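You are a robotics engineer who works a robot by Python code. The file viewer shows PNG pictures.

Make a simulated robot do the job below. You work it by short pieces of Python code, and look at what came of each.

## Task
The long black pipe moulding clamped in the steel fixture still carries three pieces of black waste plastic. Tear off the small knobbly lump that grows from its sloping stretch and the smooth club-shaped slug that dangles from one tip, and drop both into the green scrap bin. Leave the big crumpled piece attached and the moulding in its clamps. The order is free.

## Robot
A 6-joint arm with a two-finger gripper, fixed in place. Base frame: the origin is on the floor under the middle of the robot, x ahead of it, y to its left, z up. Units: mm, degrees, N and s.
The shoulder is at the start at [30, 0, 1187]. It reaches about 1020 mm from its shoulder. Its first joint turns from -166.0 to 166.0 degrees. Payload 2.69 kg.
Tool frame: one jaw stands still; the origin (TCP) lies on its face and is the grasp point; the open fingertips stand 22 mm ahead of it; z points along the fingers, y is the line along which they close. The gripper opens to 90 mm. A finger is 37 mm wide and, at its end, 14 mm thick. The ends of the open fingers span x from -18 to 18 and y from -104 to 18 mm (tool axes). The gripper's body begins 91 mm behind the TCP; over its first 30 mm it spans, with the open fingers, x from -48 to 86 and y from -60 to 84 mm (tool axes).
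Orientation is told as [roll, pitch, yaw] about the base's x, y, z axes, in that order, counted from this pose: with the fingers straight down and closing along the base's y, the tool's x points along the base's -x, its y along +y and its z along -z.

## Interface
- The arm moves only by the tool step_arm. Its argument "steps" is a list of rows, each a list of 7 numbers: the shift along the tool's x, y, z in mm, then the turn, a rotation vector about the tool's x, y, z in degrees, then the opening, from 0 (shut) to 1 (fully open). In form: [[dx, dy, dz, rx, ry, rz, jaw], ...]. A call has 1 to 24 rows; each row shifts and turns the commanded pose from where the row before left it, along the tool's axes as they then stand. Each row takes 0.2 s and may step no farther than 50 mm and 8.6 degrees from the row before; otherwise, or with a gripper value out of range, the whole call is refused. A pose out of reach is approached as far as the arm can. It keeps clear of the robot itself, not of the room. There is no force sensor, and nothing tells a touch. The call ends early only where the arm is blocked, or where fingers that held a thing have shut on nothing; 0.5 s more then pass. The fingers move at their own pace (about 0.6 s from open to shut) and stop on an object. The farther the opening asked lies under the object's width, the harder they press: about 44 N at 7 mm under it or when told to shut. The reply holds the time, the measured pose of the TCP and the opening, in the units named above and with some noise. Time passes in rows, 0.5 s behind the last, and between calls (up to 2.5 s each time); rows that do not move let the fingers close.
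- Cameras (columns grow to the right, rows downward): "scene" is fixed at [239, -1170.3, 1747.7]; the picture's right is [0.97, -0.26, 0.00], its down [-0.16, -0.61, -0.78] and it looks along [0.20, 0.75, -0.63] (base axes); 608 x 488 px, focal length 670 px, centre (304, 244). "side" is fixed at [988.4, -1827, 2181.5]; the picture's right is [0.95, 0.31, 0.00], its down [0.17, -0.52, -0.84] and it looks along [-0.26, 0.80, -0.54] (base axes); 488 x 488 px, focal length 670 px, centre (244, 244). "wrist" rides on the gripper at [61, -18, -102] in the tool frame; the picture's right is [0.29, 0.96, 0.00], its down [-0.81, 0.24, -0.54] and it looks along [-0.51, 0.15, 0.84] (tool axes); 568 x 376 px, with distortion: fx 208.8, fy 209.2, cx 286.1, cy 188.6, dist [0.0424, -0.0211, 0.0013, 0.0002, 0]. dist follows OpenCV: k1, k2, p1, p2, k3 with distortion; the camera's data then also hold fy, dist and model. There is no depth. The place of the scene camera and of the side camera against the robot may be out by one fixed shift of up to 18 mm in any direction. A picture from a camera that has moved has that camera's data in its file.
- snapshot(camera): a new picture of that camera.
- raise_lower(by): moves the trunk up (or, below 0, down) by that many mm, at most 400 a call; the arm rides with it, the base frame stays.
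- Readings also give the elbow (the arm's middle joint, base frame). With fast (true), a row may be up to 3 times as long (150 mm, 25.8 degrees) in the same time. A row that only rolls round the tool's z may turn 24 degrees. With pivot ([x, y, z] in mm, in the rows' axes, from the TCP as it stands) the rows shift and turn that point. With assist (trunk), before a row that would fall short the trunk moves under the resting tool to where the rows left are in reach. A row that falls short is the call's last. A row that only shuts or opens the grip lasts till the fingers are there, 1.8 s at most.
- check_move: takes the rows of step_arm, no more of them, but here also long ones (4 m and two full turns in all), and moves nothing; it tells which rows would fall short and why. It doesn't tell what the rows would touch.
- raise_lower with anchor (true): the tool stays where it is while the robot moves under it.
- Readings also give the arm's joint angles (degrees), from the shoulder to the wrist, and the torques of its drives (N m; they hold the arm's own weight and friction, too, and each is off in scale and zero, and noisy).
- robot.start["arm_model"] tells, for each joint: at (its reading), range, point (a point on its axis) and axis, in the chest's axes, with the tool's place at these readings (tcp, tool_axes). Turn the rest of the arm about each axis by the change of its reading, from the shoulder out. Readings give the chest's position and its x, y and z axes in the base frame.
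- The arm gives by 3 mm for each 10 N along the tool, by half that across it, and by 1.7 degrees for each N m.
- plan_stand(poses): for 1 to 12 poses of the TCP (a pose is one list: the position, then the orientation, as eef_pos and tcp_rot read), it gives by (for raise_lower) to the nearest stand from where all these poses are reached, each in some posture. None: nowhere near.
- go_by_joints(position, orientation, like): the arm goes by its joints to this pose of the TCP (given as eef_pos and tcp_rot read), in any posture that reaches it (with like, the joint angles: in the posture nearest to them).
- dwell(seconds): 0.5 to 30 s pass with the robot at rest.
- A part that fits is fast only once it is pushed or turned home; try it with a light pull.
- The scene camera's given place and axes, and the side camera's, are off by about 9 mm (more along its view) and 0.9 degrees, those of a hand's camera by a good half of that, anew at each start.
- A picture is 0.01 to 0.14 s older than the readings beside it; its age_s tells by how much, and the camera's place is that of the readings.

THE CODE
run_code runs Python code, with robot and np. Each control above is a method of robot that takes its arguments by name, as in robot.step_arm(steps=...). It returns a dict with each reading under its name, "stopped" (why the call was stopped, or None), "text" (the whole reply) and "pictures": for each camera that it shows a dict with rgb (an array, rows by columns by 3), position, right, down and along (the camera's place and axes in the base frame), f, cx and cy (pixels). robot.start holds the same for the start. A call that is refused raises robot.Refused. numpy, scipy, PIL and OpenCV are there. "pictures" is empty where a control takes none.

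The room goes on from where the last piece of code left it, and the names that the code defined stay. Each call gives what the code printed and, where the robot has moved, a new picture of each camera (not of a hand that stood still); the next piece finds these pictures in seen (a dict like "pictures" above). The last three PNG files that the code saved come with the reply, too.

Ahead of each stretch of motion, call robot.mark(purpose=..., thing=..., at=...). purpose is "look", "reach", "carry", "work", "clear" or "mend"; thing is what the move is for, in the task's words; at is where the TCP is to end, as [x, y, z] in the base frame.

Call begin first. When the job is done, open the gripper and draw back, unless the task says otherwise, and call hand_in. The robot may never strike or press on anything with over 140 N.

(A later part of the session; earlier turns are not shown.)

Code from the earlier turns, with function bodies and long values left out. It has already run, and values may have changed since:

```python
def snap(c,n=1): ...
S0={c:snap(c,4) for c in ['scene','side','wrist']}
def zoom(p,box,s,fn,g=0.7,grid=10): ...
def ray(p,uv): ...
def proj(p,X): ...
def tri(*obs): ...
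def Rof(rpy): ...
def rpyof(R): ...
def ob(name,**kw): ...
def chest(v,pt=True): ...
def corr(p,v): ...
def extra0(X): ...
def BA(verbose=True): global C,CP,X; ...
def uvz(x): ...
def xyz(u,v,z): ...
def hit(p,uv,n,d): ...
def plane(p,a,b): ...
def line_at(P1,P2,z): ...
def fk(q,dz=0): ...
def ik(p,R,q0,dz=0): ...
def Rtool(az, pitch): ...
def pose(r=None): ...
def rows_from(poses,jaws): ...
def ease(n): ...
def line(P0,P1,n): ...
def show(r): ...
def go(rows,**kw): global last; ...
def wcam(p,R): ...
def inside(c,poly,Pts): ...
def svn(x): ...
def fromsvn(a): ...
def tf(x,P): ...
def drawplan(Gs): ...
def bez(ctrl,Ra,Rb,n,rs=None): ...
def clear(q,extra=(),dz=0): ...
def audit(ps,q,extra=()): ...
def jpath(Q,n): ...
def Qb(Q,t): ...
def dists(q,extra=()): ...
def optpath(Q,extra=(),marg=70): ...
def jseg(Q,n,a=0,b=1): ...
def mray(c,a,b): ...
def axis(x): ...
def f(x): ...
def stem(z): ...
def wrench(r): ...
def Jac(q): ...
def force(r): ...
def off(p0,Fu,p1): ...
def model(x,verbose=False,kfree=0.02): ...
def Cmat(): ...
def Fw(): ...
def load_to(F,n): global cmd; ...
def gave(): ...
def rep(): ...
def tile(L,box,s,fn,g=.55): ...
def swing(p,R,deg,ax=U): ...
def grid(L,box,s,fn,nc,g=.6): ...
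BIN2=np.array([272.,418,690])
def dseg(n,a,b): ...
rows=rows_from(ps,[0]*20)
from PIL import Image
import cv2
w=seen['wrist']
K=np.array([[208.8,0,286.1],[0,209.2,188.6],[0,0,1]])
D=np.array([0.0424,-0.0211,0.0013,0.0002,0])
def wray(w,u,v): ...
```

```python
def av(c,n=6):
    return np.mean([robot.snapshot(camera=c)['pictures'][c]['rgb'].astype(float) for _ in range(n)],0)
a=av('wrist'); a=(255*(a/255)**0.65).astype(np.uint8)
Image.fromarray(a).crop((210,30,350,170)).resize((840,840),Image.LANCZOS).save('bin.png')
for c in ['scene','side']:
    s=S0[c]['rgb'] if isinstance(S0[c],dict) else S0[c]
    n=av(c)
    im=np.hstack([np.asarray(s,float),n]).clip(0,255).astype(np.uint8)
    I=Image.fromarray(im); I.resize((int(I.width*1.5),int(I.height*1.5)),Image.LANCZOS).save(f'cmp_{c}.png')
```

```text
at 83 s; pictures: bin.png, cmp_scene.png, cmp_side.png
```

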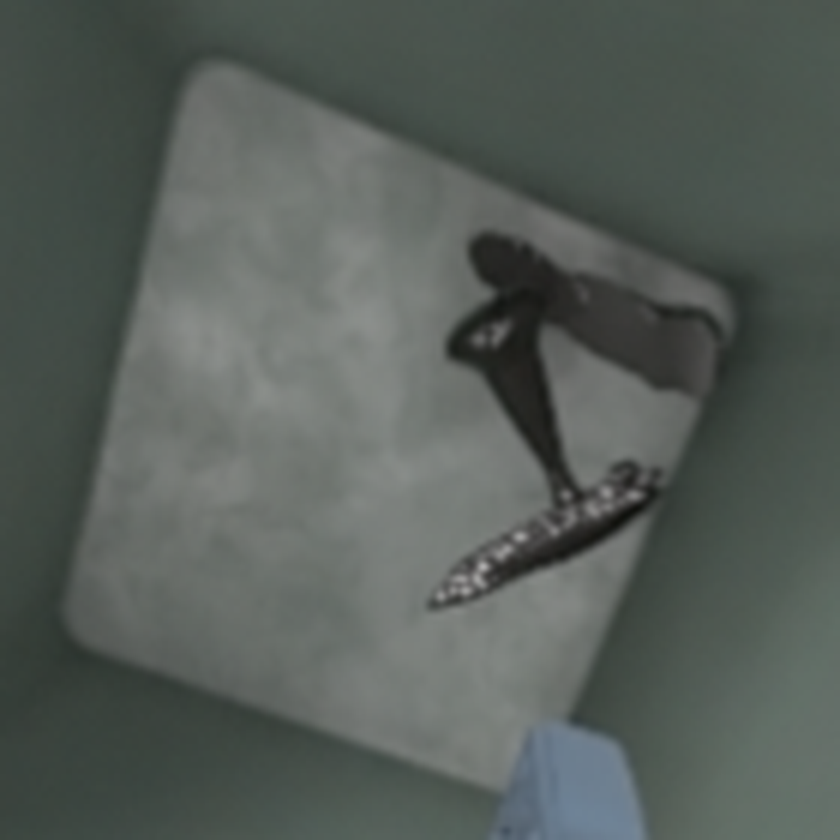

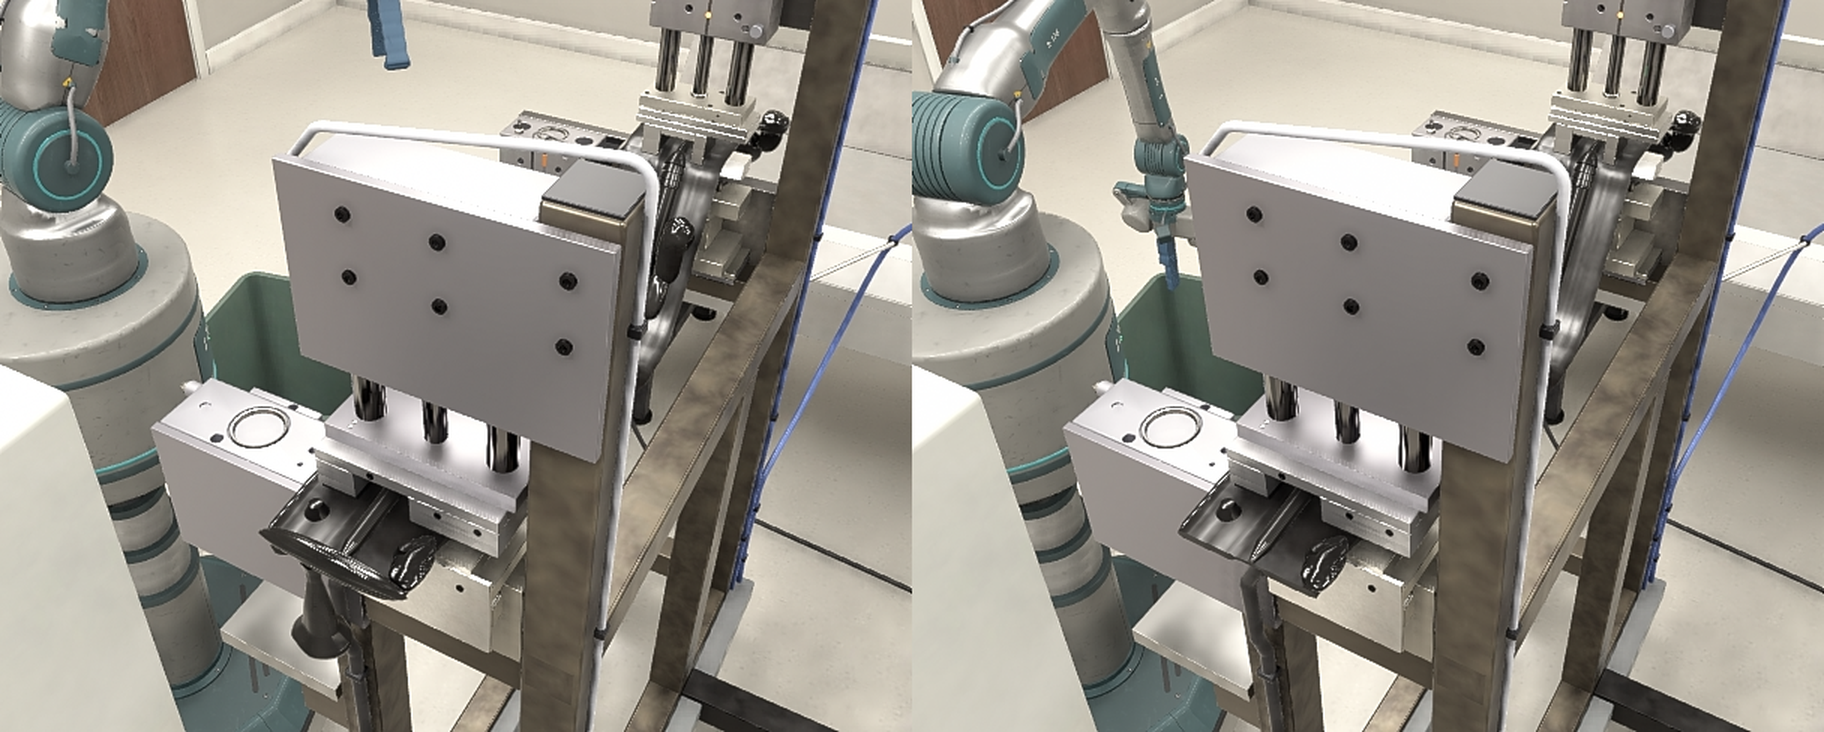

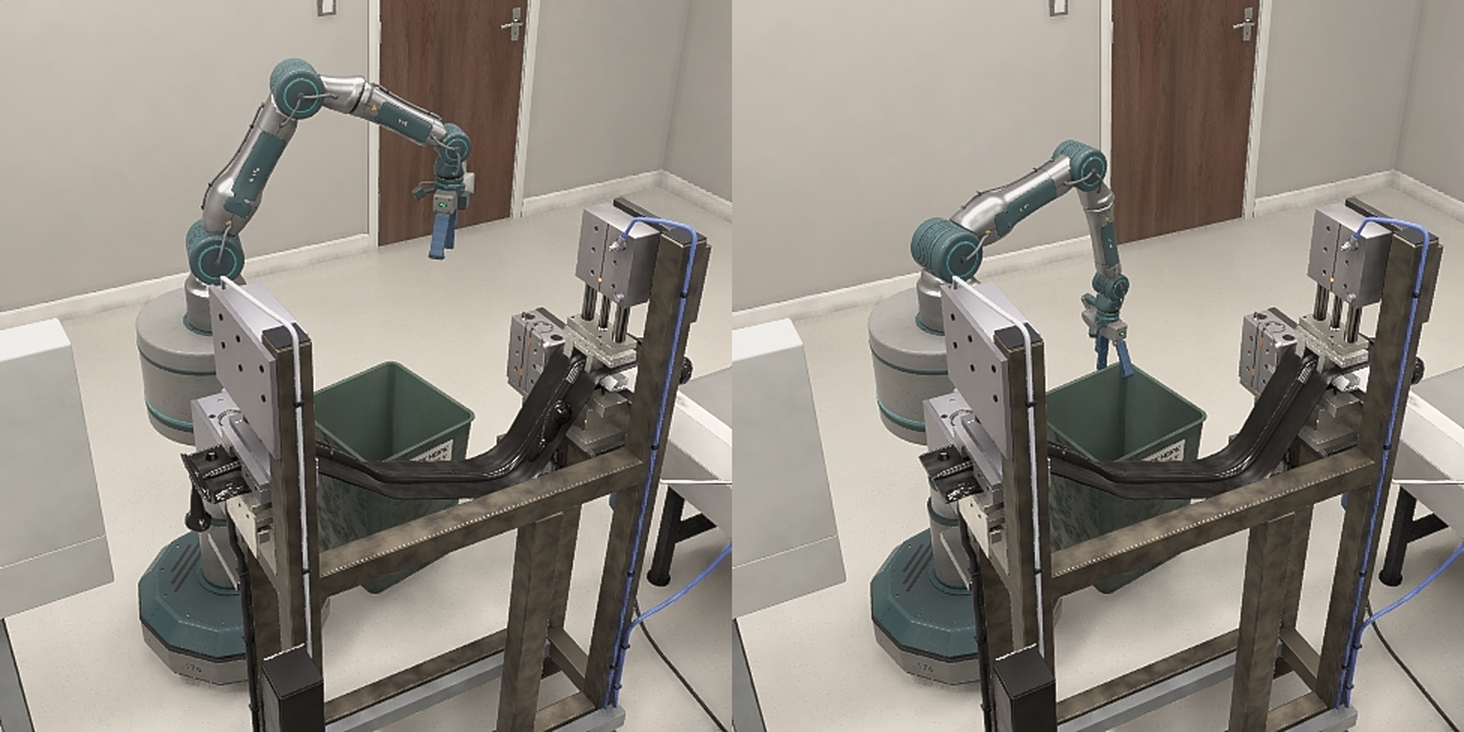

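```python
p,R=pose()
rows=[[0,0,-d,0,0,0,1] for d in (20,35,35,20)]
t=robot.check_move(steps=rows)['text'];print(t)
if t.startswith('every'):
    robot.mark(purpose='clear',thing='green scrap bin',at=[float(v) for v in p-110*R[:,2]])
    go(rows)
```

```text
every row is in reach
None t 84.0 pos [278.4, 425.3, 798.6] uvz [ 498.1 -101.3  798.6] rot [-0.2, 6.1, 60.0] open 89.8 
 q [-59.9, 56.2, 0.0, 105.3, -0.6, 24.5, 0.4] tau [0.05, -39.06, 0.65, -5.64, -0.03, 0.36, -0.11] chest [0.4, 3.3, 1187.0]
at 84 s; pictures: scene, wrist, side
```

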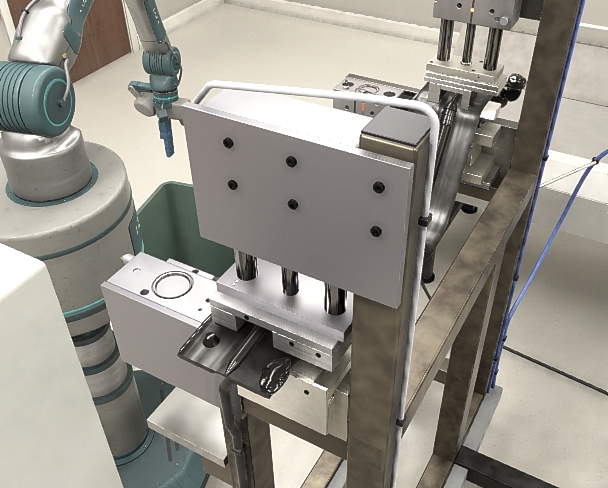

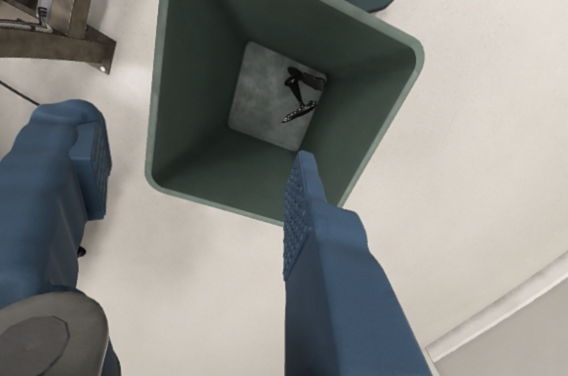

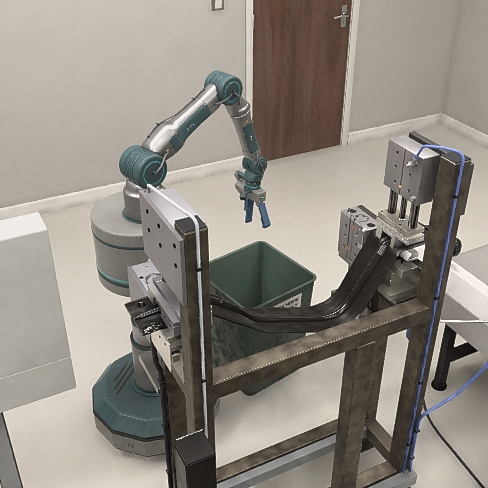

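Request:
hand_in()

```text
Handed in.
```

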